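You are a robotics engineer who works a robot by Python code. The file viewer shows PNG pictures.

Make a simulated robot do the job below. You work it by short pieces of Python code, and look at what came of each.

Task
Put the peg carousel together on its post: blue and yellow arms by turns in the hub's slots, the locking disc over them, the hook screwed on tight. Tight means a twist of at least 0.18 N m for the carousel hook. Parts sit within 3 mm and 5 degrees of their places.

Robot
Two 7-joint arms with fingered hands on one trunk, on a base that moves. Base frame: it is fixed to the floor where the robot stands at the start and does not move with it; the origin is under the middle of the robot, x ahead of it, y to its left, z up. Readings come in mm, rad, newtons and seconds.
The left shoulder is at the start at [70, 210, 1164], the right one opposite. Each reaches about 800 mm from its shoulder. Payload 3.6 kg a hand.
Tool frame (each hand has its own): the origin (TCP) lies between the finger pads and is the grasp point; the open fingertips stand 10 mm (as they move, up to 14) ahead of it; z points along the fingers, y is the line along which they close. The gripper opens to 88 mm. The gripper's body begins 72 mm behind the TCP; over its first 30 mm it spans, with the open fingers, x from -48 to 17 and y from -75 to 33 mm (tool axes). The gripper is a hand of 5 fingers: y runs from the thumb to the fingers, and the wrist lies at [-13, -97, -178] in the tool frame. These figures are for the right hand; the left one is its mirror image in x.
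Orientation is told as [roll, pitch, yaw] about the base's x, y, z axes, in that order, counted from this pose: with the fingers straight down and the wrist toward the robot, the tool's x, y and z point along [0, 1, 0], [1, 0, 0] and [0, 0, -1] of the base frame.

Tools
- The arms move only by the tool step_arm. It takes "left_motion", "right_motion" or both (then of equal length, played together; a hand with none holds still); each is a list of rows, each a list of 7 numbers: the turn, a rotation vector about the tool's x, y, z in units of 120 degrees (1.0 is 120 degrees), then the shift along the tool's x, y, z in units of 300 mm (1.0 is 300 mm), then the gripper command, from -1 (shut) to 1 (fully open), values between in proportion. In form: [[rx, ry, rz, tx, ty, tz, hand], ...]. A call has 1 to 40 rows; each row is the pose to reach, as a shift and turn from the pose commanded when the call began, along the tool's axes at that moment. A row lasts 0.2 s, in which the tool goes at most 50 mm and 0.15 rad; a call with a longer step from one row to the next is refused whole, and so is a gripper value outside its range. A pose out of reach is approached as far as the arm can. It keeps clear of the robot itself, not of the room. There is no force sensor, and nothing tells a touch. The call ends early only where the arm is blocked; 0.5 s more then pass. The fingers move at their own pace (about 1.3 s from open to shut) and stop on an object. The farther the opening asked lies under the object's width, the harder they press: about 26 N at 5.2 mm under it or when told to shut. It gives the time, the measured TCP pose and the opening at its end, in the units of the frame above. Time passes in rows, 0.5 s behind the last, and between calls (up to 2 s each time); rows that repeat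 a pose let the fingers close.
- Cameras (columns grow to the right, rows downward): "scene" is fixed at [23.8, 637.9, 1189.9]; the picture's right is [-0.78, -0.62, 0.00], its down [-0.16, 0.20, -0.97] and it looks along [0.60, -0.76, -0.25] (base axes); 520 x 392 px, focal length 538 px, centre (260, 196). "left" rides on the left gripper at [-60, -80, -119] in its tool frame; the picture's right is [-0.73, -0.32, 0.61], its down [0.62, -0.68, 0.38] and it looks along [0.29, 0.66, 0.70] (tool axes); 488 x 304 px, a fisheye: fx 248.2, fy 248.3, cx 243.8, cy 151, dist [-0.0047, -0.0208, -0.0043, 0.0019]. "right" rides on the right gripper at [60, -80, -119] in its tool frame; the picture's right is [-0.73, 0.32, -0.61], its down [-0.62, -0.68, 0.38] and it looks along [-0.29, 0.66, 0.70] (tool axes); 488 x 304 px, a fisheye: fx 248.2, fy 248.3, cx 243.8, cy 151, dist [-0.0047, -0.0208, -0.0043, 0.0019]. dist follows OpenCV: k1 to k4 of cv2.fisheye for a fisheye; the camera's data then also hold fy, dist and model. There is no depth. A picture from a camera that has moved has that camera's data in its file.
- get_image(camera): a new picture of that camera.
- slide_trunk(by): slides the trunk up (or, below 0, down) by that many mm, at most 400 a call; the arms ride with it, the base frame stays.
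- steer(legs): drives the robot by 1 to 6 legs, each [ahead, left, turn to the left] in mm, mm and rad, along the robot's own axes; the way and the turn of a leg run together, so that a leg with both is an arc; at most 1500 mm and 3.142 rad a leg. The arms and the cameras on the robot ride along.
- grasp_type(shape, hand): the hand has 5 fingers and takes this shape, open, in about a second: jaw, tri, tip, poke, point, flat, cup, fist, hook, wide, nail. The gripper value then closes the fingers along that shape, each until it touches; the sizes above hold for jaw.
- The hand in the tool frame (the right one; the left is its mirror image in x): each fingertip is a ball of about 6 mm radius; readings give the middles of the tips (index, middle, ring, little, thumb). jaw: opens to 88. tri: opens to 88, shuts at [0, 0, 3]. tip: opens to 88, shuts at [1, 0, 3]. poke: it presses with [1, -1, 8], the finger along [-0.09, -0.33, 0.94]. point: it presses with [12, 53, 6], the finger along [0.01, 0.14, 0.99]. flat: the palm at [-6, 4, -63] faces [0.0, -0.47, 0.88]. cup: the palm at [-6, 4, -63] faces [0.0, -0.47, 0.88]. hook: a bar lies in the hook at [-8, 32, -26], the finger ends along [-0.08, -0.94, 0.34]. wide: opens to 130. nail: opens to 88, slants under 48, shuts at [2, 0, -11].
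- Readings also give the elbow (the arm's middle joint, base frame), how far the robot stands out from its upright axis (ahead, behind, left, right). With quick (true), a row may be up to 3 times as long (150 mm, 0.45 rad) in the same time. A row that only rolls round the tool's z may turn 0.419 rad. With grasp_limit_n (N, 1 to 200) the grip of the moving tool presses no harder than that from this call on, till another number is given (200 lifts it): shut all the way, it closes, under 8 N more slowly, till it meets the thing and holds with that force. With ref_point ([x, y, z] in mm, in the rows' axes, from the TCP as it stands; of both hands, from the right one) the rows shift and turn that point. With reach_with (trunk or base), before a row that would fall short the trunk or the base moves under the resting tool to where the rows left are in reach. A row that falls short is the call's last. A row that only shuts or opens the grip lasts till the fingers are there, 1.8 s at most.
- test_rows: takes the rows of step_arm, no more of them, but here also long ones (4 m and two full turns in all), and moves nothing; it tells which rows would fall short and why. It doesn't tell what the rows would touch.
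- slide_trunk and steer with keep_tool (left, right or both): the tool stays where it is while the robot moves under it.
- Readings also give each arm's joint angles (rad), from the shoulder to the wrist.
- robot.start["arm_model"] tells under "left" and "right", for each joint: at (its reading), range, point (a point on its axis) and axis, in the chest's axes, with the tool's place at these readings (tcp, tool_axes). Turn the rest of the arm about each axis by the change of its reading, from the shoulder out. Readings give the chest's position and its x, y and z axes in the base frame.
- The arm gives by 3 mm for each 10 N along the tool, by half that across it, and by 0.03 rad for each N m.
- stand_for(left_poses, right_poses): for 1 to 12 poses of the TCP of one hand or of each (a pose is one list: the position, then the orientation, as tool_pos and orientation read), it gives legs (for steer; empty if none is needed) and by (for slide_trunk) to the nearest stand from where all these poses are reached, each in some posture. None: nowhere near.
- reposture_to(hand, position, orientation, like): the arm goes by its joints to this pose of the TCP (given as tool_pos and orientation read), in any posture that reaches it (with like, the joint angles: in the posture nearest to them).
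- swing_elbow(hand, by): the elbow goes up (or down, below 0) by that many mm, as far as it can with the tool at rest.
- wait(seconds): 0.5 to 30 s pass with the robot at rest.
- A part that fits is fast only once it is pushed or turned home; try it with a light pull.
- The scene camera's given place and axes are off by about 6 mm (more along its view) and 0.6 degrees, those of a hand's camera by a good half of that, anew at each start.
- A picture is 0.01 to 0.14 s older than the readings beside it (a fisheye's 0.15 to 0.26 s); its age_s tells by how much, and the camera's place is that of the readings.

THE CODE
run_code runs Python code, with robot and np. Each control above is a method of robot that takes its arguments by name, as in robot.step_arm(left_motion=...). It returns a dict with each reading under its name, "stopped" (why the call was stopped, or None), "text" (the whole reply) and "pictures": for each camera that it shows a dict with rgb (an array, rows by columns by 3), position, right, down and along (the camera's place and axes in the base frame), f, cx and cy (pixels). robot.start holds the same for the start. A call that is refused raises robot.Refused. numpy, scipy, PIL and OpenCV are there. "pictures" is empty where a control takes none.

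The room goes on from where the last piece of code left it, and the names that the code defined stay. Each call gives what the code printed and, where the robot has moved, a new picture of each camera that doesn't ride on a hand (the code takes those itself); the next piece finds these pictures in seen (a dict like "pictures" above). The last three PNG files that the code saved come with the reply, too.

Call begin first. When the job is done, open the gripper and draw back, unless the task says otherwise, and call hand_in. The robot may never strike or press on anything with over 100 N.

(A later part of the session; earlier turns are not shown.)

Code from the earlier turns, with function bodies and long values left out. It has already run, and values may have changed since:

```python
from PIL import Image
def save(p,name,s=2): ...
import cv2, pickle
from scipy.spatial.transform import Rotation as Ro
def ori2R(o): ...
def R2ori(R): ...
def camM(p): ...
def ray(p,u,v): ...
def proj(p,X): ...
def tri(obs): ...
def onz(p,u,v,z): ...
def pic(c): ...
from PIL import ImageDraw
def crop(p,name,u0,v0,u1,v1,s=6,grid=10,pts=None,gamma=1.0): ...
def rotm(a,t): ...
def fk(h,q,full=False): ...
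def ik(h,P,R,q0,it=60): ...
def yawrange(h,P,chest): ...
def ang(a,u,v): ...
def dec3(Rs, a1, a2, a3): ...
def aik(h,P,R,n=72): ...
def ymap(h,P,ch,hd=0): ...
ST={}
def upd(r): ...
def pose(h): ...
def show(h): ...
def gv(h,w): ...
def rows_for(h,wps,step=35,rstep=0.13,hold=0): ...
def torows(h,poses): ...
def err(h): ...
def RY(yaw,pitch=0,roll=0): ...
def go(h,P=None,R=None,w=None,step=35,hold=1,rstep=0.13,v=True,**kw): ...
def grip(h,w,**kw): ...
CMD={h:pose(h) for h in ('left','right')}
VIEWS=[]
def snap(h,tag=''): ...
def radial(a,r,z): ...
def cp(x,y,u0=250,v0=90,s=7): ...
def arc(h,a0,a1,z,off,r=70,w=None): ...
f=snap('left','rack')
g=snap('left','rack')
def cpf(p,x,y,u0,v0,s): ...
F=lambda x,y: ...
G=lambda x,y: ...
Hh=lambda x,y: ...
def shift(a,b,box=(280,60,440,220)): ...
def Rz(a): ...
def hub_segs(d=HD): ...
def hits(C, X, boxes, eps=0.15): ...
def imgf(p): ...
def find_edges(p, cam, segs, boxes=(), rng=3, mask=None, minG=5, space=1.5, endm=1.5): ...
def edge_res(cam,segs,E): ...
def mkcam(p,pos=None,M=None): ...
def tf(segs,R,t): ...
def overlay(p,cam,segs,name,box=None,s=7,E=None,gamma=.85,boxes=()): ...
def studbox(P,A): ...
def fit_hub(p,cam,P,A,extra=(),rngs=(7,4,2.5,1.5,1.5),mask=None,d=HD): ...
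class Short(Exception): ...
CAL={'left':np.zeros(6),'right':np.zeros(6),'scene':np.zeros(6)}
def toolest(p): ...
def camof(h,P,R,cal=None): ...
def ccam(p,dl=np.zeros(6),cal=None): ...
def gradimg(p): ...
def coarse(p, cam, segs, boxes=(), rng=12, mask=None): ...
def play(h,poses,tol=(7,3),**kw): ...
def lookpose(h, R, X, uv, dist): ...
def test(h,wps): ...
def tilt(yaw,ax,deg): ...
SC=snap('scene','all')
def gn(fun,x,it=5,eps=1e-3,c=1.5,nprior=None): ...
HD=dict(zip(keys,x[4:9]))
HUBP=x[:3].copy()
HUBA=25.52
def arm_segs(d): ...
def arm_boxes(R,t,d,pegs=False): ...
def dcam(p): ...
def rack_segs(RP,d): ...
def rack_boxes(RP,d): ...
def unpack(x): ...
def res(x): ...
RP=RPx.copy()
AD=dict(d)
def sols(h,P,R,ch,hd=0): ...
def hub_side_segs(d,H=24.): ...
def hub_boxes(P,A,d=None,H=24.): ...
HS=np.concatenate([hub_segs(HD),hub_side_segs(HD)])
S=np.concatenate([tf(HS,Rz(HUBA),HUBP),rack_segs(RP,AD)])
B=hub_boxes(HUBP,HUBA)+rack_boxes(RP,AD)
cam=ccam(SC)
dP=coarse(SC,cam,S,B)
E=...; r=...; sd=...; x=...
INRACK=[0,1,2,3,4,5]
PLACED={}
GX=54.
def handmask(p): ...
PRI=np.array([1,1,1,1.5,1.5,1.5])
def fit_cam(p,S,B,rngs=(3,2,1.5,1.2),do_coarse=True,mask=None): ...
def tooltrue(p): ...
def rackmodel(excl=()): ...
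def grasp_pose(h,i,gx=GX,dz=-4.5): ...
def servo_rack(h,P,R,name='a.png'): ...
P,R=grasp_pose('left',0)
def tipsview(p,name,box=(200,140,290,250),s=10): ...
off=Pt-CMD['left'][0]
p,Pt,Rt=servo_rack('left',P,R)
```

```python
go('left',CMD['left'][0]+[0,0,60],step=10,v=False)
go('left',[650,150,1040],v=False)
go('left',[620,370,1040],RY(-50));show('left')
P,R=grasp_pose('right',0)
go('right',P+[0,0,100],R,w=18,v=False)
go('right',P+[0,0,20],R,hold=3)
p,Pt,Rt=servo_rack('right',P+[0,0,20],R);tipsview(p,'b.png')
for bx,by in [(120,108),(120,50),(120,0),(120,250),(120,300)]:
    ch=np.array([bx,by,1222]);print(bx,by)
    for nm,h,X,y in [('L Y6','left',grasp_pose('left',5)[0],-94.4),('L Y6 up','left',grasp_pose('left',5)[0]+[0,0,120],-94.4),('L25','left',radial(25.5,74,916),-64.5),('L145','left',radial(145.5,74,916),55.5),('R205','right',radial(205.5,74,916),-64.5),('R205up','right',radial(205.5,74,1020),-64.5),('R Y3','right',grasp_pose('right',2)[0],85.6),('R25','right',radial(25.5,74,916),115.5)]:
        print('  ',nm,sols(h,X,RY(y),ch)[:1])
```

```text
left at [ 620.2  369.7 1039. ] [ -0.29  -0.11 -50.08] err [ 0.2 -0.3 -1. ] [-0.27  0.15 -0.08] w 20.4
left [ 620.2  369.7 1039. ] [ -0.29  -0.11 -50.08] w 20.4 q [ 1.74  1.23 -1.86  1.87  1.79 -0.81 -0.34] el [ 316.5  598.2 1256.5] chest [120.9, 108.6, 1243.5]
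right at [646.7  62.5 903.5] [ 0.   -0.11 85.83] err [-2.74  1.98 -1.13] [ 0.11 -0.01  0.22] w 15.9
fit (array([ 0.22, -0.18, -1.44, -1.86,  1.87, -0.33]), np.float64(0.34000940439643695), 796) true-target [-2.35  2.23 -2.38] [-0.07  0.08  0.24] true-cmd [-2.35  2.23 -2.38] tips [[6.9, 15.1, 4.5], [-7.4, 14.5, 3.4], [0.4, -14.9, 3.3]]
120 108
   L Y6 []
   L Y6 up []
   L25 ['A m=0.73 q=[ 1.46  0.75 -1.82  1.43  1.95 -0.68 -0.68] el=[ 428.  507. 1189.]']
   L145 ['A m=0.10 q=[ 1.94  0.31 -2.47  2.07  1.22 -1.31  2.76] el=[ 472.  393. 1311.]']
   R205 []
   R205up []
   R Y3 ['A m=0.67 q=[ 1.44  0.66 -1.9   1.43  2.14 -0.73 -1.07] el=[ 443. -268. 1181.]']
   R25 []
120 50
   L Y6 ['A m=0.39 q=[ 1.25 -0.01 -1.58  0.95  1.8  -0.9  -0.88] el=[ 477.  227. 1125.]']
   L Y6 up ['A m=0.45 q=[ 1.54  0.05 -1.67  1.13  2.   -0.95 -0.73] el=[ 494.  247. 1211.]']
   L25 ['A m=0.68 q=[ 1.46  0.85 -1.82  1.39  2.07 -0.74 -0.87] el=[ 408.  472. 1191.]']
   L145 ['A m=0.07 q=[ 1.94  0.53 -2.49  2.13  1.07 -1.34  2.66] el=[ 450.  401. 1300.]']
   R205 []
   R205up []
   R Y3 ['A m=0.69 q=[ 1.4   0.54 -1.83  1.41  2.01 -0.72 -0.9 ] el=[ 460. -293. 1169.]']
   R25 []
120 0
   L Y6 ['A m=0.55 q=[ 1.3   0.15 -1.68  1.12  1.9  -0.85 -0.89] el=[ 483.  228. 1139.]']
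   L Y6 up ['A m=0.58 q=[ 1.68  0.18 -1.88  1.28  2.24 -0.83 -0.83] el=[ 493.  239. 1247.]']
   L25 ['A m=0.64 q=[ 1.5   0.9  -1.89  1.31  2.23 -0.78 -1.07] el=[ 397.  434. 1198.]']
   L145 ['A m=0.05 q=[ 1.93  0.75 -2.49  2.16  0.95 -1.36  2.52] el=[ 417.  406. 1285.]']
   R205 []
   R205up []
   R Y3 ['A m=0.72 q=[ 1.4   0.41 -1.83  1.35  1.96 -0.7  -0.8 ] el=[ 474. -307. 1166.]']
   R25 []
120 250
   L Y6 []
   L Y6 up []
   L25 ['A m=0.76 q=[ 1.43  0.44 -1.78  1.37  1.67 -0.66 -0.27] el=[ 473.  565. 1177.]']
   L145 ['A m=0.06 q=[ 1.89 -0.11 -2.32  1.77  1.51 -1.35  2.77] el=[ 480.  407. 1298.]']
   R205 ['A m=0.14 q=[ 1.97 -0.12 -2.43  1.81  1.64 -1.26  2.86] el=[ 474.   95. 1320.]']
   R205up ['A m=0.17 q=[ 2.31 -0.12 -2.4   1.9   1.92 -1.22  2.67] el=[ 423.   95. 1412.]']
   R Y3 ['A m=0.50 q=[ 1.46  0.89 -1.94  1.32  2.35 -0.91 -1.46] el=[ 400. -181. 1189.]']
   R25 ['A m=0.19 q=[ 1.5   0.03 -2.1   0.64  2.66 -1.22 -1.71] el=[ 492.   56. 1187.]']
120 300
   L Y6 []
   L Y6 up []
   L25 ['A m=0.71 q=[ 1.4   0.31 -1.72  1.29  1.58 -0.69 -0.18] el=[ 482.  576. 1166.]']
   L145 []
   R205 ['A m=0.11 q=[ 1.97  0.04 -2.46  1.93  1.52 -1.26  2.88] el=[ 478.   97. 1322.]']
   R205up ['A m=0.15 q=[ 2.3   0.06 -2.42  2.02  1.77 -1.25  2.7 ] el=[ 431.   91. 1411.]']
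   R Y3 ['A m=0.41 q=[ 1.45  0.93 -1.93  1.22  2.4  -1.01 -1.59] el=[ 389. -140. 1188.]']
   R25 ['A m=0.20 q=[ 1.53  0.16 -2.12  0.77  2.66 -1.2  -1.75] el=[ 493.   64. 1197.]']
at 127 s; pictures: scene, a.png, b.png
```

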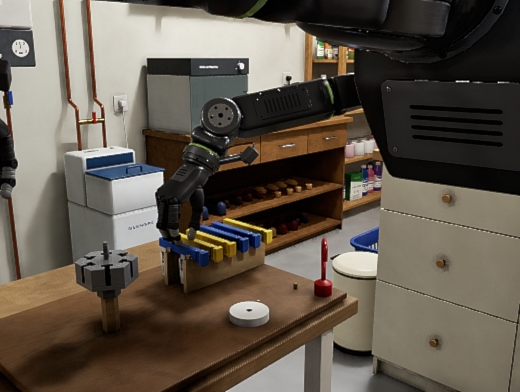

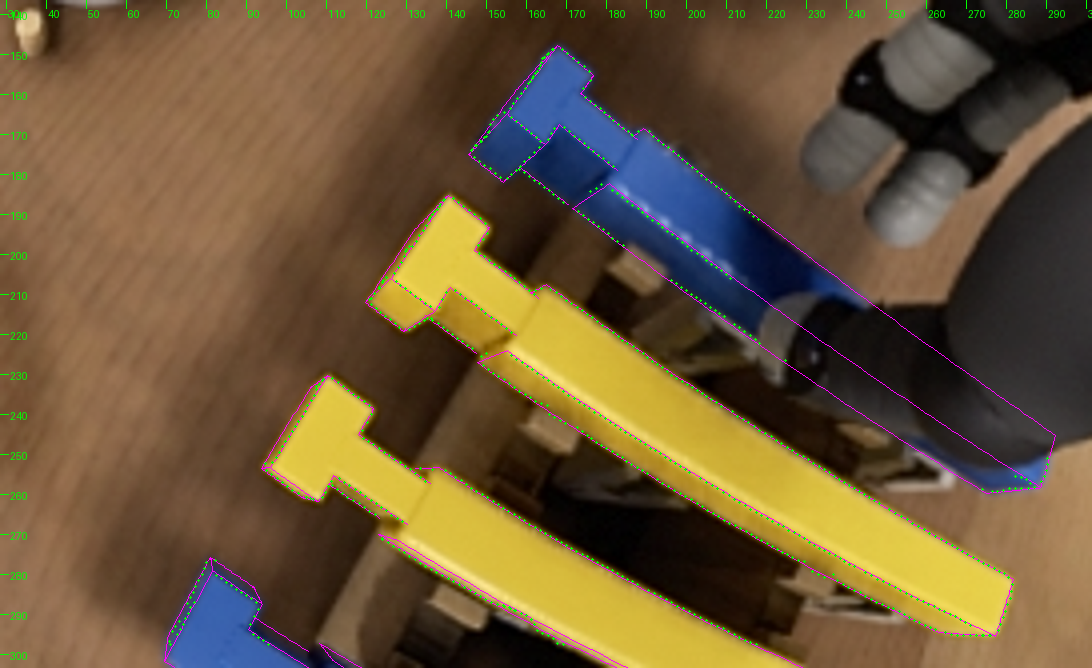

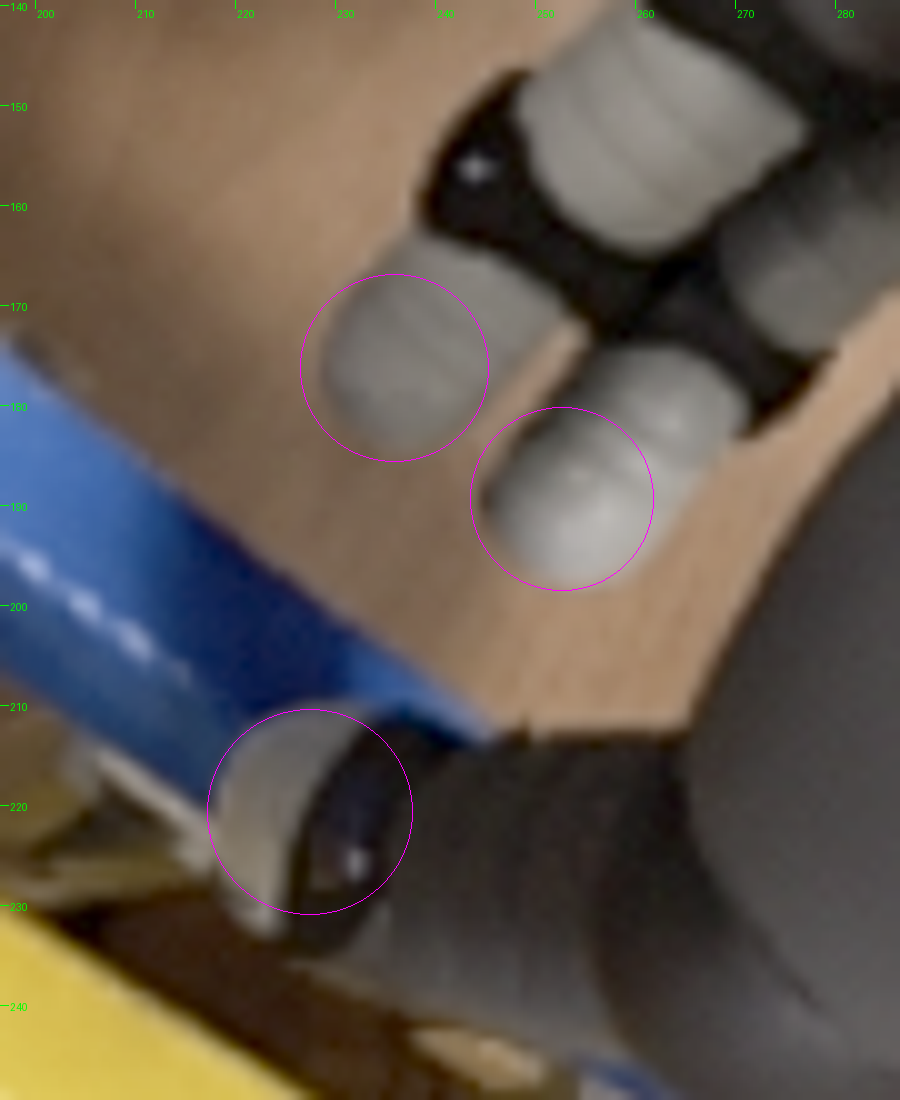

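```python
P,R=grasp_pose('right',0,dz=-3.5)
off=Pt-CMD['right'][0]
go('right',P+[0,0,16]-off,v=False)
go('right',P-off,step=5,hold=3)
p,Pt,Rt=servo_rack('right',P,R)
crop(snap('scene'),'c.png',140,170,290,300,s=7,gamma=.7)
```

```text
right at [651.2  60.3 887.3] [ 0.    0.   85.83] err [-0.59  2.01 -0.71] [ 0.   -0.    0.22] w 16.2
fit (array([-0.15, -0.21,  1.23,  1.53,  0.07,  2.45]), np.float64(0.5600609525623622), 852) true-target [ 1.76 -0.69  2.95] [ 0.07 -0.02  0.36] true-cmd [-0.59  1.54  0.57] tips [[6.9, 15.1, 4.5], [-7.4, 14.5, 3.4], [-0.4, -16.0, 2.1]]
at 129 s; pictures: scene, a.png, c.png
```

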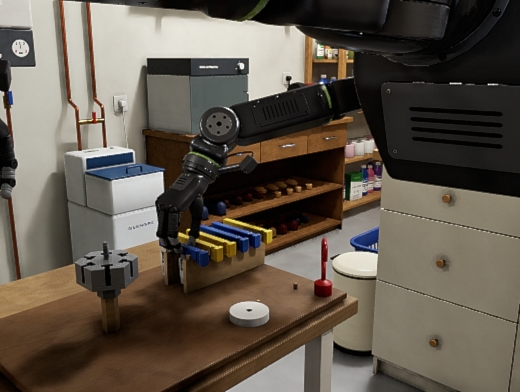

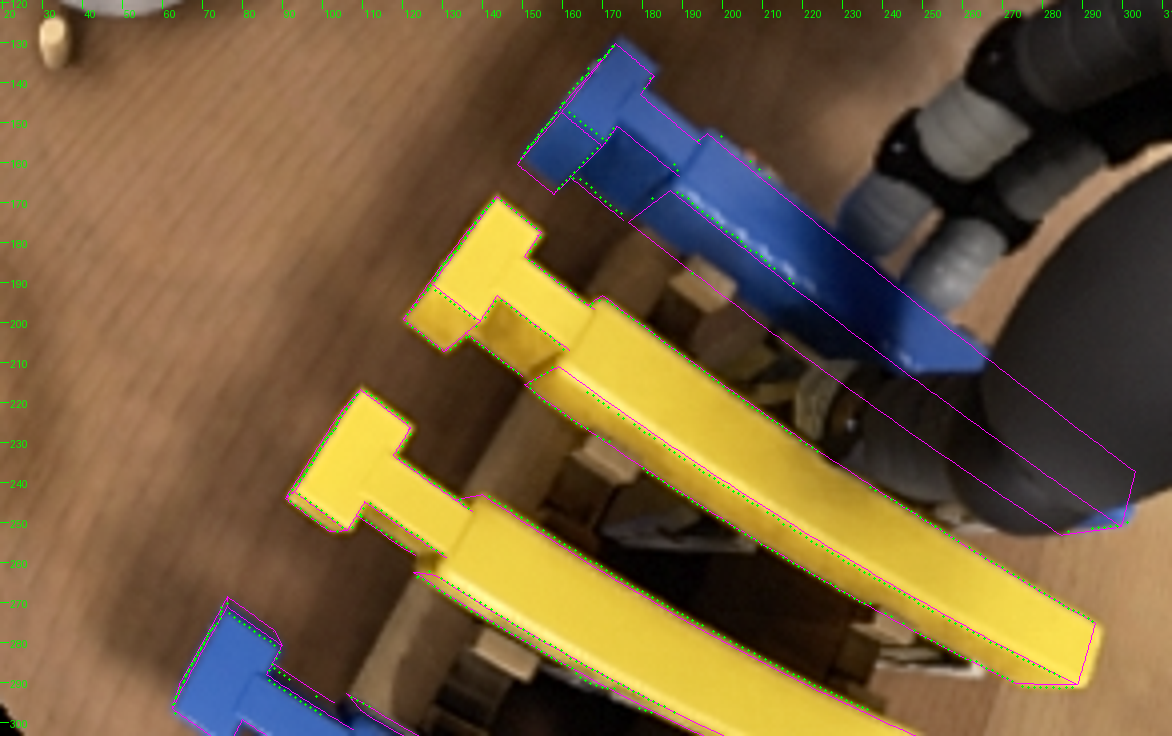

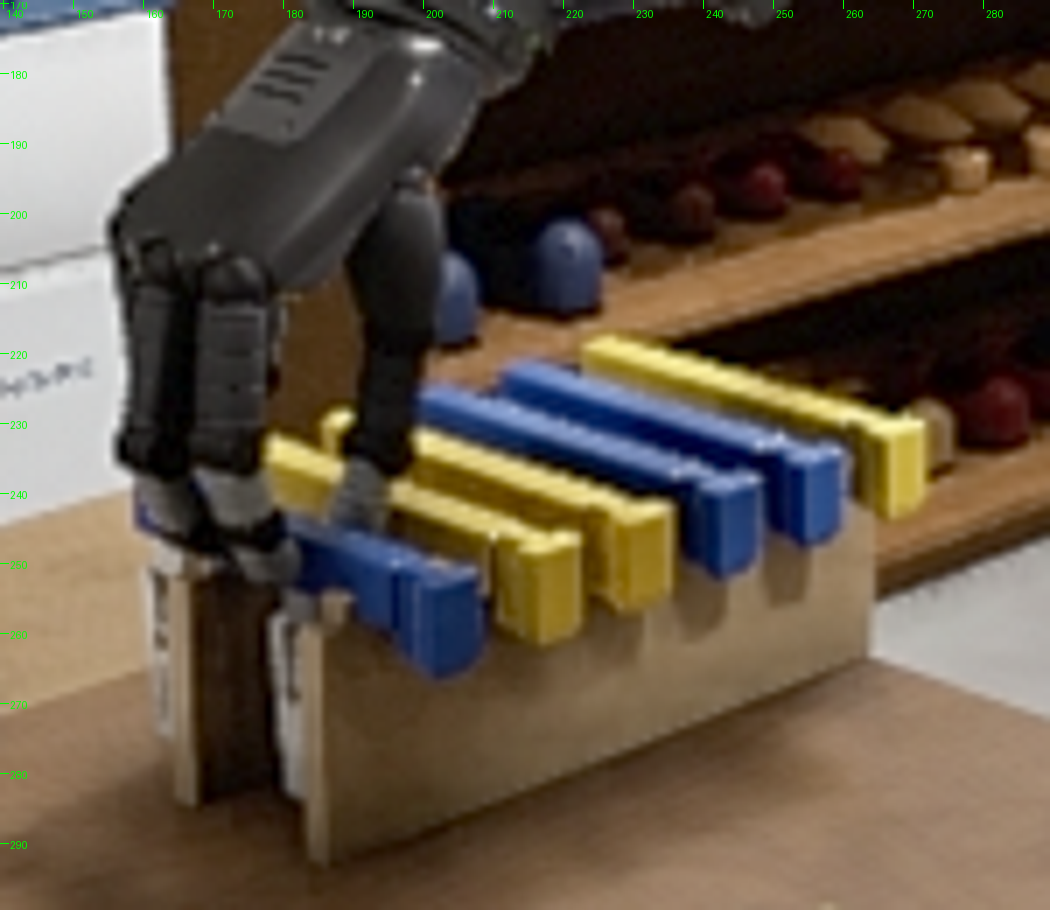

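```python
def fit_rack_each(p,idx,rngs=(3,2,1.5)):
    x=np.r_[np.zeros(6),np.zeros(3*len(idx))]
    def mk(x):
        out=[]
        for k,i in enumerate(idx):
            q=RP[i].copy();e=x[6+3*k:9+3*k];q[:3]+=Rz(q[3])@[e[0],e[1],0];q[3]+=e[2];out.append(q)
        return out
    m=handmask(p)
    for rg in rngs:
        E=find_edges(p,ccam(p,x[:6]),rack_segs(mk(x),AD),rack_boxes(mk(x),AD),rg,m,minG=7)
        x,r,sd=gn(lambda y:np.r_[edge_res(ccam(p,y[:6]),rack_segs(mk(y),AD),E)/.5,y[:6]/PRI,y[6:]/np.array([.3,.5,.5]*len(idx))],x,it=2,nprior=len(x))
    return x,mk(x),E
for q in (VIEWS[-3],VIEWS[-2]):
    x,qs,E=fit_rack_each(q,[0,1,2,3]);print(q['id'],x[:6],'\n',x[6:].reshape(-1,3), q['te'][0]+x[:3]-q['cmd'][0])
save(p,'a.png',3)
```

```text
32 [ 0.24 -0.09 -1.48 -2.86  3.18 -0.22] 
 [[-0.14  0.05  0.02]
 [ 0.11  0.12 -0.07]
 [ 0.03  0.02  0.17]
 [-0.02 -0.18  0.18]] [-2.32  2.31 -2.42]
33 [ 0.07 -0.04 -0.77 -2.86  4.4  -0.1 ] 
 [[-0.15  0.3  -0.05]
 [ 0.1  -0.5  -0.2 ]
 [ 0.12  0.26 -0.07]
 [-0.08 -0.05  0.39]] [-0.37  1.71 -1.43]
at 129 s; pictures: a.png
```

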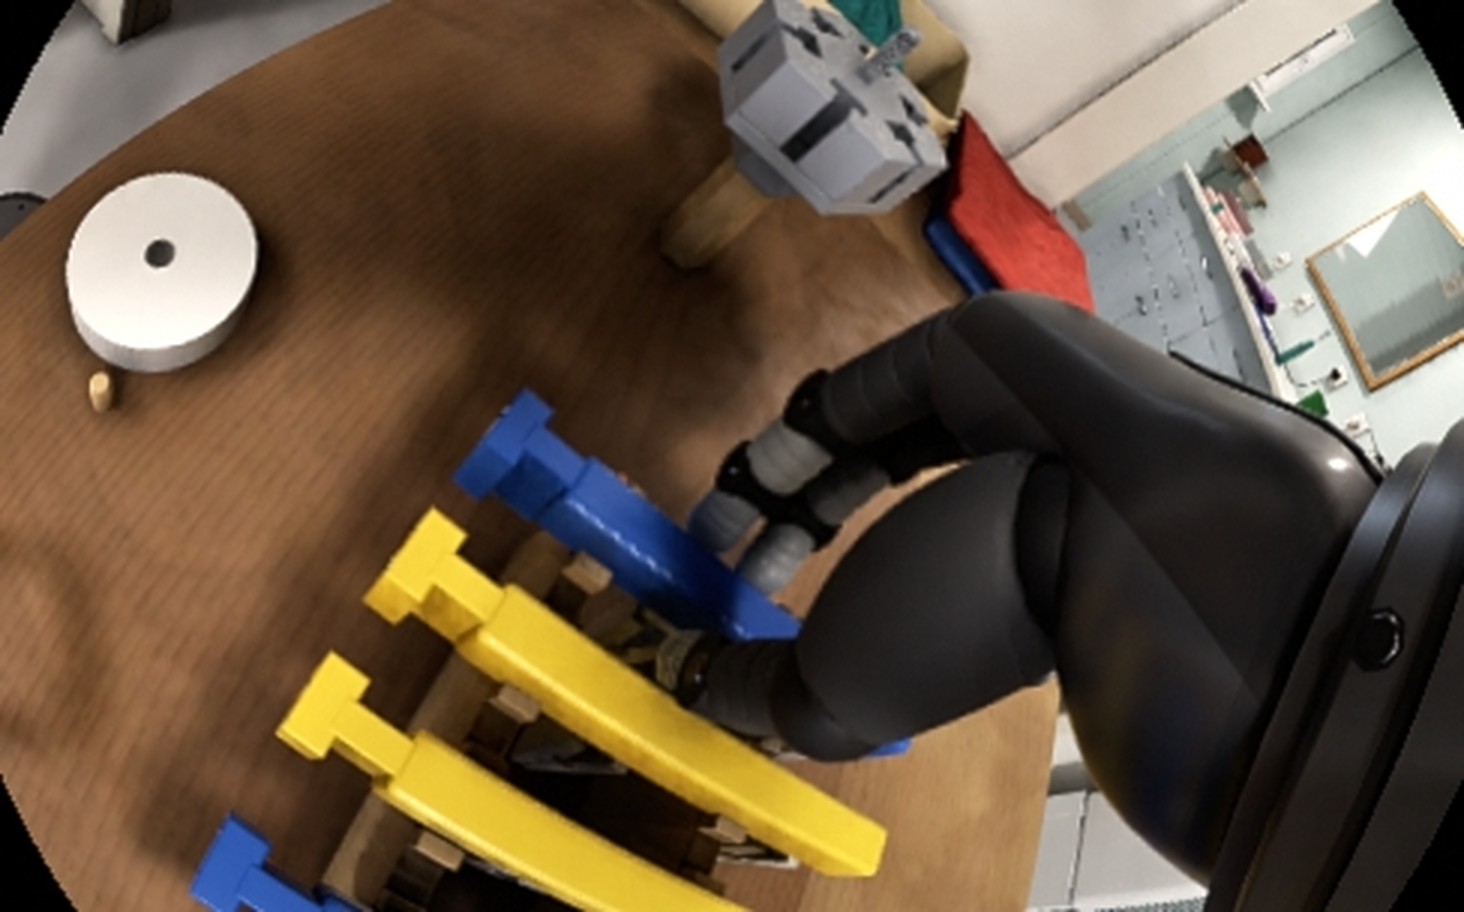

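```python
go('right',CMD['right'][0]+[0,0.5,-0.5],v=False)
grip('right',0,grasp_limit_n=6);print(ST['right_fingertips'])
grip('right',0,grasp_limit_n=26);print(ST['right_fingertips'])
upd(robot.wait(seconds=0.5))
g0=snap('right','grasp')
go('right',CMD['right'][0]+[0,0,15],step=4,hold=2);g1=snap('right','held')
go('right',CMD['right'][0]+[0,0,85],step=12,hold=3);g2=snap('right','held')
print(ST['right_fingertips'])
crop(g0,'a.png',130,110,320,270,s=6,gamma=.7);crop(g2,'b.png',130,110,320,270,s=6,gamma=.7)
```

```text
right at [650.4  60.7 886.5] [ 0.   -0.11 85.83] err [-1.39  1.91 -1.01] [ 0.11 -0.01  0.22] w 7.8
[[7.6, 8.0, 5.3], [-8.3, 9.8, 3.9], [-20.3, -6.3, -50.6], [-30.5, -7.6, -56.4], [-0.4, -11.4, 2.5]]
right at [649.9  60.6 886.8] [ 0.   -0.11 85.83] err [-1.89  1.81 -0.71] [ 0.11 -0.01  0.22] w 5.9
[[6.9, 9.2, 4.6], [-8.8, 9.0, 2.7], [-20.4, -4.1, -54.7], [-31.5, -6.0, -59.8], [-1.7, -8.8, 2.0]]
right at [651.7  59.9 901.2] [ 0.   -0.11 85.83] err [-0.09  1.11 -1.31] [ 0.11 -0.01  0.22] w 5.0
right at [651.8  58.  987.5] [ 0.   -0.11 85.83] err [ 0.01 -0.79 -0.01] [ 0.11 -0.01  0.22] w 5.3
[[6.9, 8.2, 4.2], [-8.8, 9.0, 2.7], [-20.4, -4.1, -54.7], [-31.9, -3.6, -58.1], [-0.2, -10.0, 2.0]]
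at 137 s; pictures: scene, a.png, b.png
```

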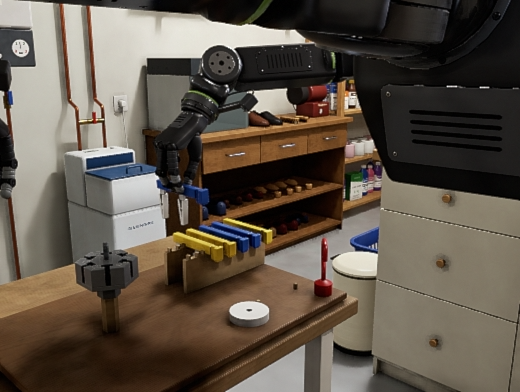

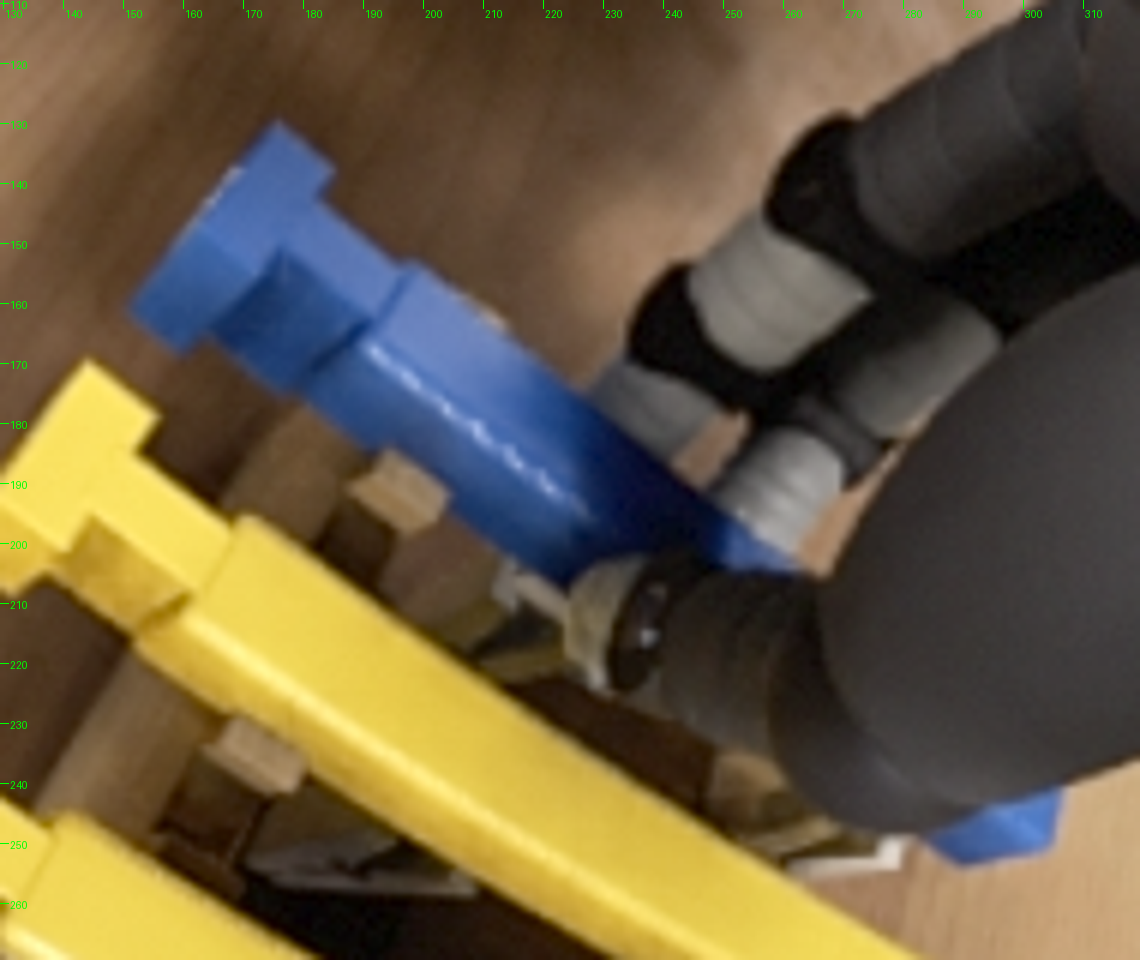

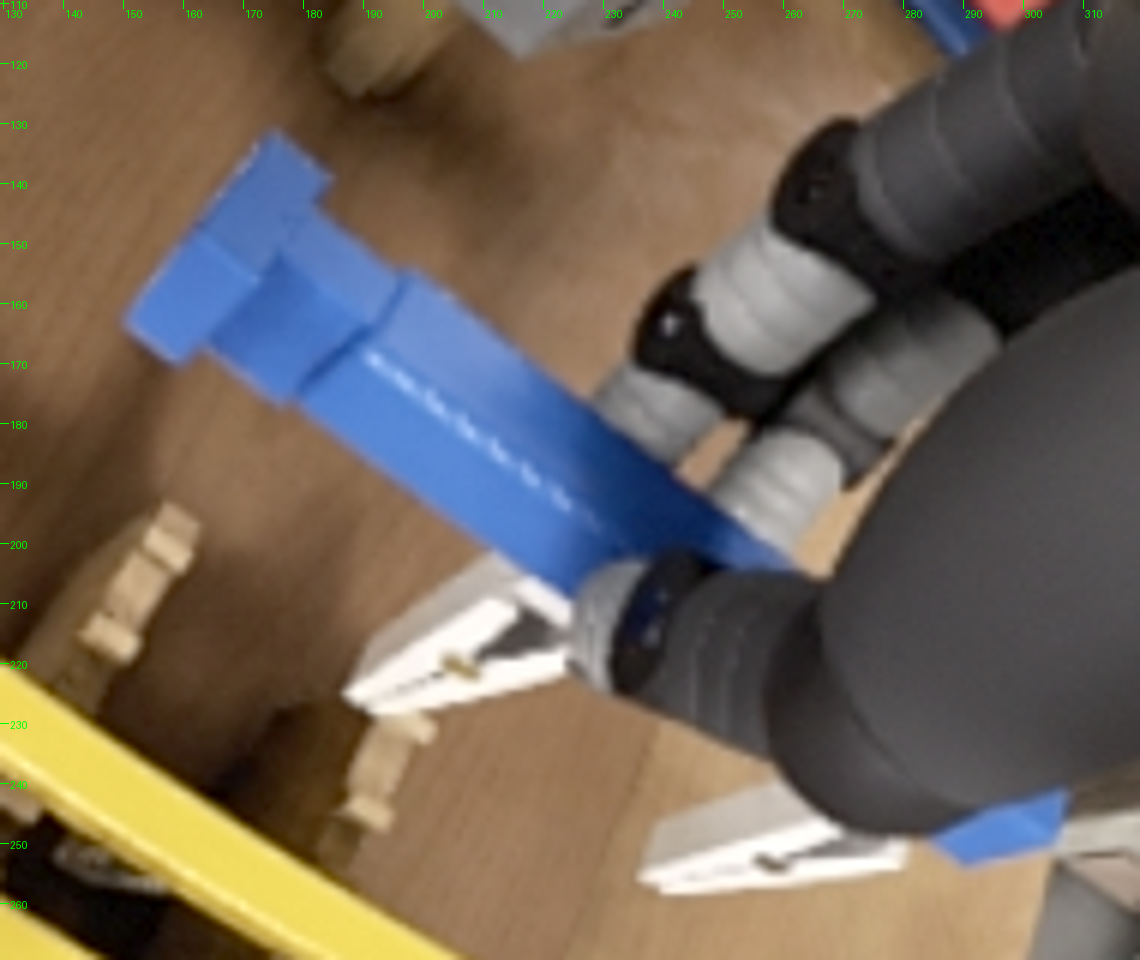

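```python
def hand_boxes(h,P,R):
    sg=1 if h=='right' else -1; out=[]
    for lo,hi in [((-15,3,-12),(15,26,10)),((-17,12,-80),(19,55,-8)),((-8,-22,-25),(8,-3,10)),((-10,-38,-80),(22,-8,-20)),((-48,-75,-200),(25,62,-45))]:
        xs=sorted([sg*lo[0],sg*hi[0]]); out.append((R,P,(xs[0],lo[1],lo[2]),(xs[1],hi[1],hi[2])))
    return out
def heldmask(p):
    m=np.zeros(p['rgb'].shape[:2],np.uint8)
    poly=np.array([(0,130),(60,150),(105,120),(165,98),(185,100),(230,124),(256,160),(264,178),(262,190),(258,198),(268,208),(268,226),(215,254),(200,236),(150,225),(115,304),(0,304)])
    if p['cam']=='right': poly[:,0]=487-poly[:,0]
    cv2.fillPoly(m,[poly.astype(np.int32)],1); return m>0
AS=arm_segs(AD)
def pose6(R0_,t0,y): return Ro.from_rotvec(np.radians(y[3:])).as_matrix()@R0_, t0+y[:3]
INH={}
def placed_boxes(): return sum([arm_boxes(R,t,AD) for R,t in PLACED.values()],[])
def joint_fit(h,views,R0_,t0,rngs=(3,2,1.5,1.2),sig=(2,2,2,3,3,3),names=None,cs=True):
    Sh=tf(HS,Rz(HUBA),HUBP); Bh=hub_boxes(HUBP,HUBA)+placed_boxes(); n=len(views)
    hb=hand_boxes(h,*views[0]['te']) if 'te' in views[0] else hand_boxes(h,*toolest(views[0]))
    masks=[heldmask(p) if p['cam']==h else handmask(p) for p in views]
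    x=np.zeros(6+6*n)
    for i,p in enumerate(views):
        if p['cam']!='scene':
            B=Bh+arm_boxes(R0_,t0,AD)+([] if p['cam']==h else hb)
            dl,rm,k=fit_cam(p,Sh,B,rngs=(2.5,1.5),mask=masks[i],do_coarse=cs); x[6+6*i:12+6*i]=dl
    # start the arm from the holding camera's correction
    x[:3]=x[6:9]
    pri=np.concatenate([PRI*(0.2 if p['cam']=='scene' else 1) for p in views])
    for rg in rngs:
        R,t=pose6(R0_,t0,x[:6]); Es=[]
        for i,p in enumerate(views):
            B=Bh+arm_boxes(R,t,AD)+([] if p['cam']==h else hb); cam=ccam(p,x[6+6*i:12+6*i]) if p['cam']!='scene' else ccam(p,cal=CAL['scene']+x[6+6*i:12+6*i])
            Es.append((find_edges(p,cam,Sh,B,min(rg,1.5),masks[i],minG=6),find_edges(p,cam,tf(AS,R,t),B,rg if p['cam']!='scene' else min(rg,2),masks[i],minG=6,space=1.2,endm=1.3),B))
        def fun(y):
            R,t=pose6(R0_,t0,y[:6]);Sa=tf(AS,R,t);o=[]
            for i,p in enumerate(views):
                cam=ccam(p,y[6+6*i:12+6*i]) if p['cam']!='scene' else ccam(p,cal=CAL['scene']+y[6+6*i:12+6*i])
                o+=[edge_res(cam,Sh,Es[i][0])/.4,edge_res(cam,Sa,Es[i][1])/.5]
            return np.concatenate(o+[(y[:6]-np.r_[y[6:9],0,0,0])/sig,y[6:]/pri])
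        x,r,sd=gn(fun,x,it=2,nprior=len(x))
    R,t=pose6(R0_,t0,x[:6]); views[0]['dl']=x[6:12]
    if names:
        for i,(p,nm) in enumerate(zip(views,names)):
            if not nm: continue
            cam=ccam(p,x[6+6*i:12+6*i]) if p['cam']!='scene' else ccam(p,cal=CAL['scene']+x[6+6*i:12+6*i])
            E=[np.concatenate([a,b]) for a,b in zip(Es[i][0],Es[i][1])]
            overlay(p,cam,np.concatenate([Sh,tf(AS,R,t)]),nm,E=E,boxes=Es[i][2],s=9,gamma=.7)
    print('  n',[(len(e[0][0]),len(e[1][0])) for e in Es],'rms',round(r.std(),2),'sd',sd[:6])
    return R,t
RHEAD=(HD['r0']+HD['r1'])/2-AD['hl']/2
def slot_pose(a,up=0): return Rz(a),radial(a,RHEAD,HUBP[2]+up)
def slot_err(a,R,t):
    # error of the head's bottom centre in the slot's axes (radial, tangential, height over hub top), and rotation in degrees
    Rs,ts=slot_pose(a); hb=np.array([AD['hl']/2,0,-AD['hh']])
    e=Rs.T@(R@hb+t-(Rs@[AD['hl']/2,0,0]+ts)); return e,np.degrees(Ro.from_matrix(Rs.T@R).as_rotvec())
def tool_for(h,Ra,ta):
    Ri,ti=INH[h]; R=Ra@Ri.T; return ta-R@ti,R
def set_inh(h,p,Ra,ta):
    P,R=tooltrue(p); INH[h]=(R.T@Ra,R.T@(ta-P))
def fit_held(h,p,Ri,ti,rngs=(4,3,2,1.5,1.2),sig=(1,1,1,3,3,3),name=None):
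    cam=mkcam(p,*camof(h,np.zeros(3),np.eye(3)));m=heldmask(p);x=np.zeros(6)
    for rg in rngs:
        R,t=pose6(Ri,ti,x);B=arm_boxes(R,t,AD);E=find_edges(p,cam,tf(AS,R,t),B,rg,m,minG=6,space=1.2,endm=1.3)
        x,r,sd=gn(lambda y:np.r_[edge_res(cam,tf(AS,*pose6(Ri,ti,y)),E)/.5,y/sig],x,it=2,nprior=6)
    R,t=pose6(Ri,ti,x)
    if name: overlay(p,cam,tf(AS,R,t),name,E=E,boxes=B,gamma=.7)
    print('  held: change',x,'sd',sd,'n',len(r),'rms',round(r.std(),2)); return R,t
def nominal_inh(h,gx=GX,dz=-3.5):
    R=RY(-90 if h=='left' else 90); return R.T,R.T@(-np.array([gx,0,dz]))
INH['right']=fit_held('right',g2,*nominal_inh('right',GX+1,-2.7),name='a.png');print(INH['right'][1])
INRACK.remove(0)
A=HUBA+240
P,R=tool_for('right',*slot_pose(A,AD['hh']+5));print(P,np.degrees(R2ori(R)))
go('right',[650,70,1025],v=False)
go('right',[P[0],P[1],1025],R);show('right')
go('right',P+[0,0,15],R,step=15,hold=2);show('right')
go('left',HUBP+[110,60,110],RY(-90),v=False)
go('left',HUBP+[110,25,65],RY(-90),hold=3);show('left')
def views3(h):
    o='left' if h=='right' else 'right'
    return [snap(h,'ins'),snap(o,'obs'),snap('scene')]
V=views3('right');save(V[0],'b.png');save(V[1],'c.png')
```

```text
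held: change [ 0.16  0.61  0.89  6.54 -1.62 -0.18] sd [0.04 0.19 0.3  0.25 0.15 0.11] n 298 rms 0.75
[55.16  0.61 -1.81]
[615.29 154.07 941.88] [ 1.64 -6.54 -4.76]
right at [ 614.4  155.  1024.4] [ 1.72 -6.47 -4.76] err [-0.89  0.93 -0.6 ] [0.08 0.06 0.01] w 5.4
right [ 614.4  155.  1024.4] [ 1.72 -6.47 -4.76] w 5.4 q [ 1.76  0.18 -1.92  1.9   0.89 -1.42  1.96] el [ 491.2 -132.  1288. ] chest [120.3, 110.1, 1240.7]
right at [615.1 156.8 954.9] [ 1.55 -6.53 -4.53] err [-0.19  2.73 -1.98] [-0.09  0.01  0.22] w 5.4
right [615.1 156.8 954.9] [ 1.55 -6.53 -4.53] w 5.4 q [ 1.74  0.09 -2.12  1.83  0.81 -1.28  2.12] el [ 495.7 -104.5 1273.6] chest [120.7, 110.1, 1239.0]
left at [730.2 252.6 985.2] [ -0.29   0.   -89.73] err [-1.44 -1.35 -0.31] [-0.    0.29  0.27] w 20.4
left [730.2 252.6 985.2] [ -0.29   0.   -89.73] w 20.4 q [ 1.48  0.51 -1.67  0.95  2.22 -1.18 -1.31] el [ 468.7  443.6 1213.3] chest [121.6, 109.9, 1241.2]
at 147 s; pictures: scene, a.png, b.png, c.png
```

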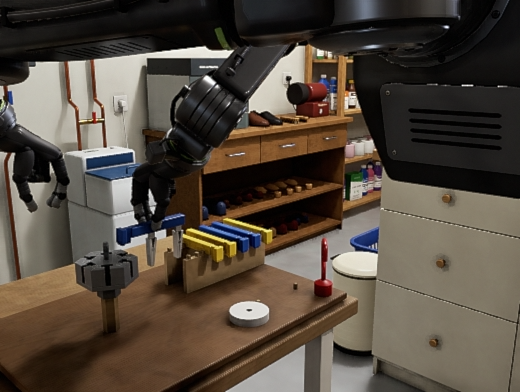

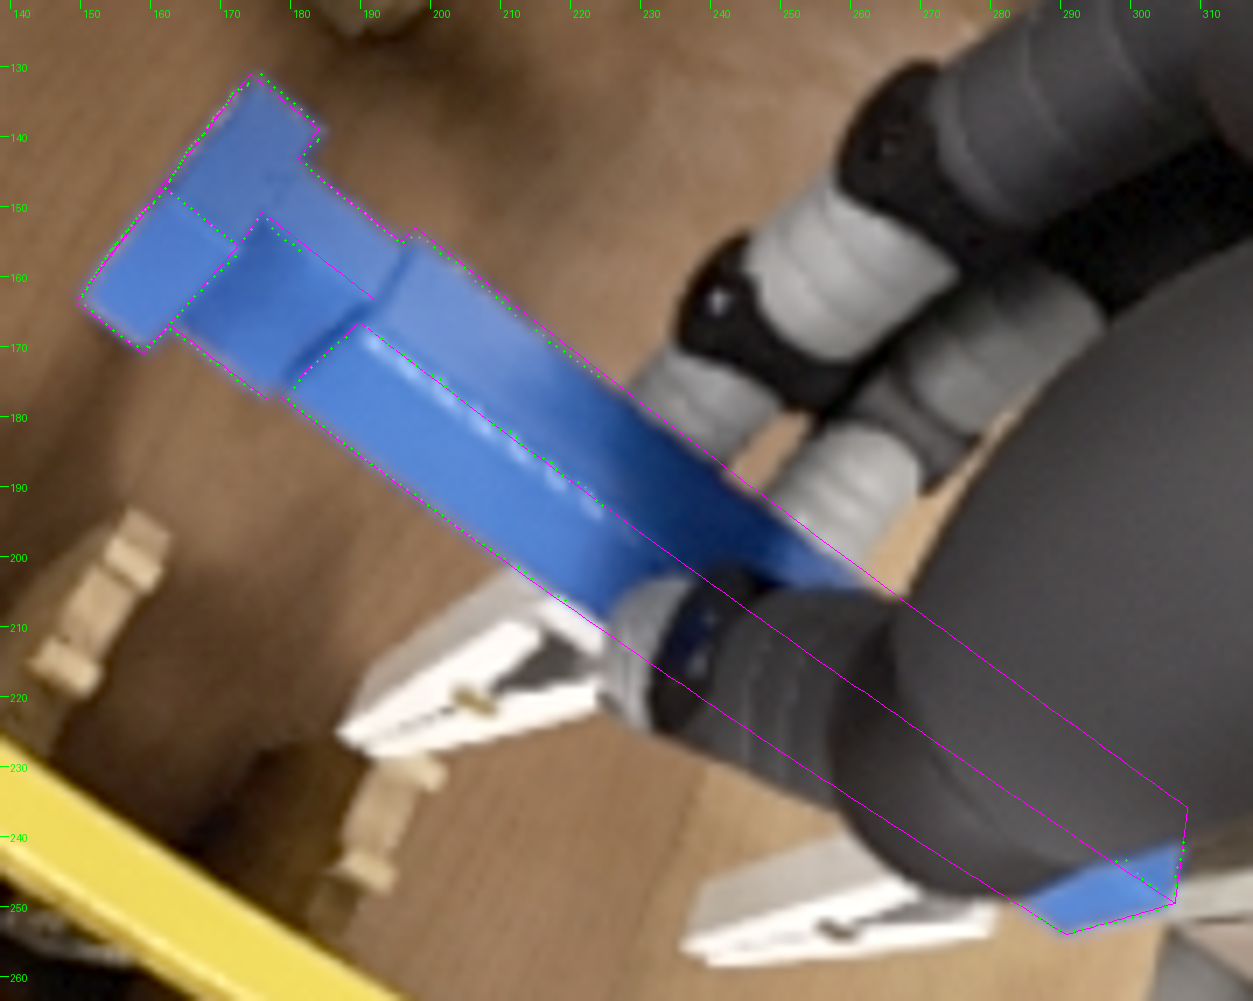

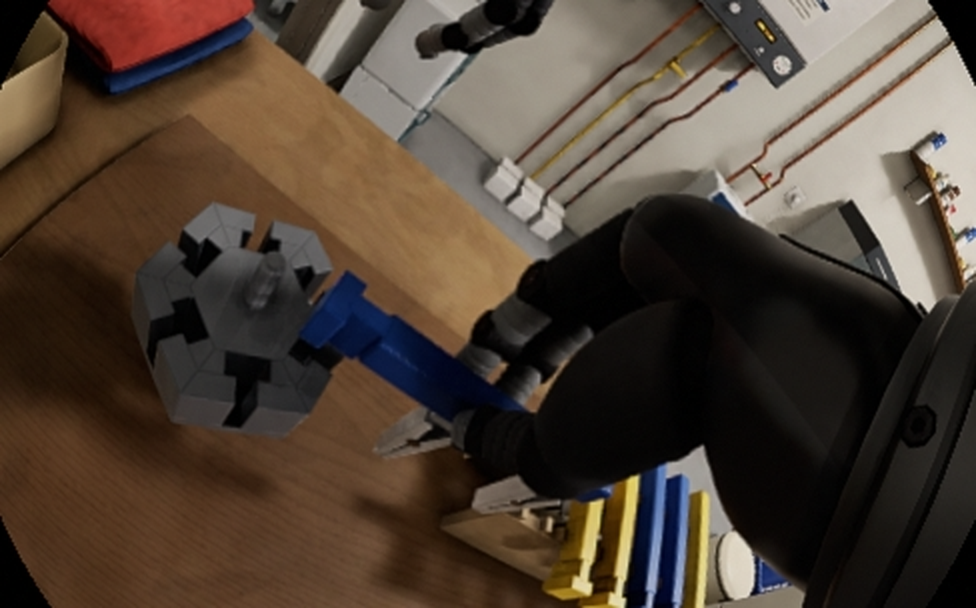

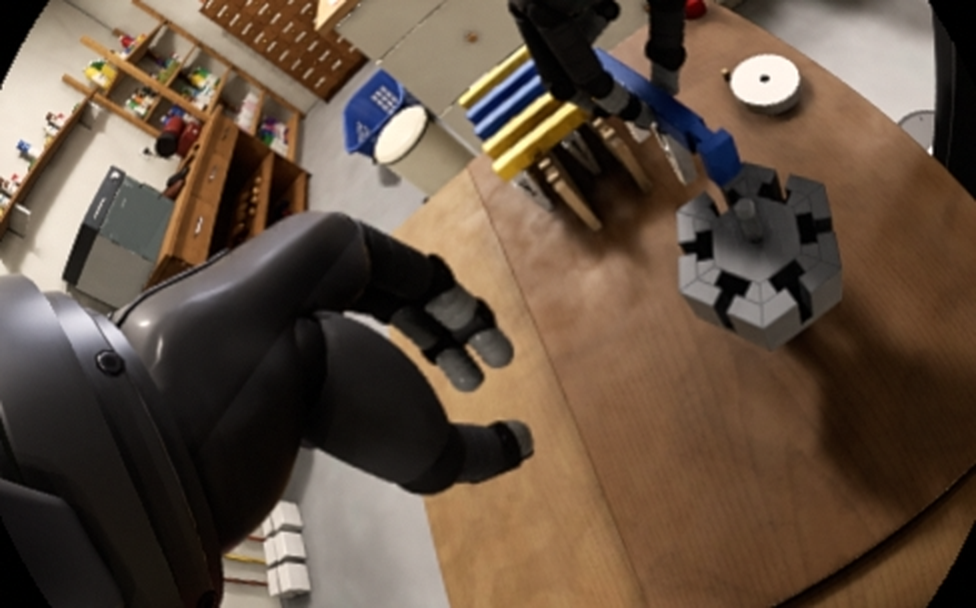

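```python
def measure(h,A,names=('a.png','b.png','c.png'),V=None,upd_inh=True,**kw):
    V=views3(h) if V is None else V
    P,R=toolest(V[0]); V[0]['te']=(P,R); Ri,ti=INH[h]
    Ra,ta=joint_fit(h,V,R@Ri,P+R@ti,names=names,**kw)
    e=slot_err(A,Ra,ta); old=INH[h]; set_inh(h,V[0],Ra,ta); new=INH[h]
    if not upd_inh: INH[h]=old
    print('  slot err (rad,tan,up)',e[0],'rot',e[1],'| in-hand moved',new[1]-old[1],np.degrees(Ro.from_matrix(new[0]@old[0].T).as_rotvec()),'| true-cmd',tooltrue(V[0])[0]-CMD[h][0])
    return Ra,ta,V
Ra,ta,V=measure('right',A,V=V)
```

```text
n [(378, 223), (320, 131), (191, 119)] rms 0.62 sd [0.09 0.06 0.1  0.09 0.31 0.07]
  slot err (rad,tan,up) [-1.87 -4.73 19.84] rot [2.79 1.69 3.39] | in-hand moved [-0.9  -3.91 -1.89] [-2.74  1.97 -3.13] | true-cmd [-1.48  2.33 -1.59]
at 147 s; pictures: a.png, b.png, c.png
```

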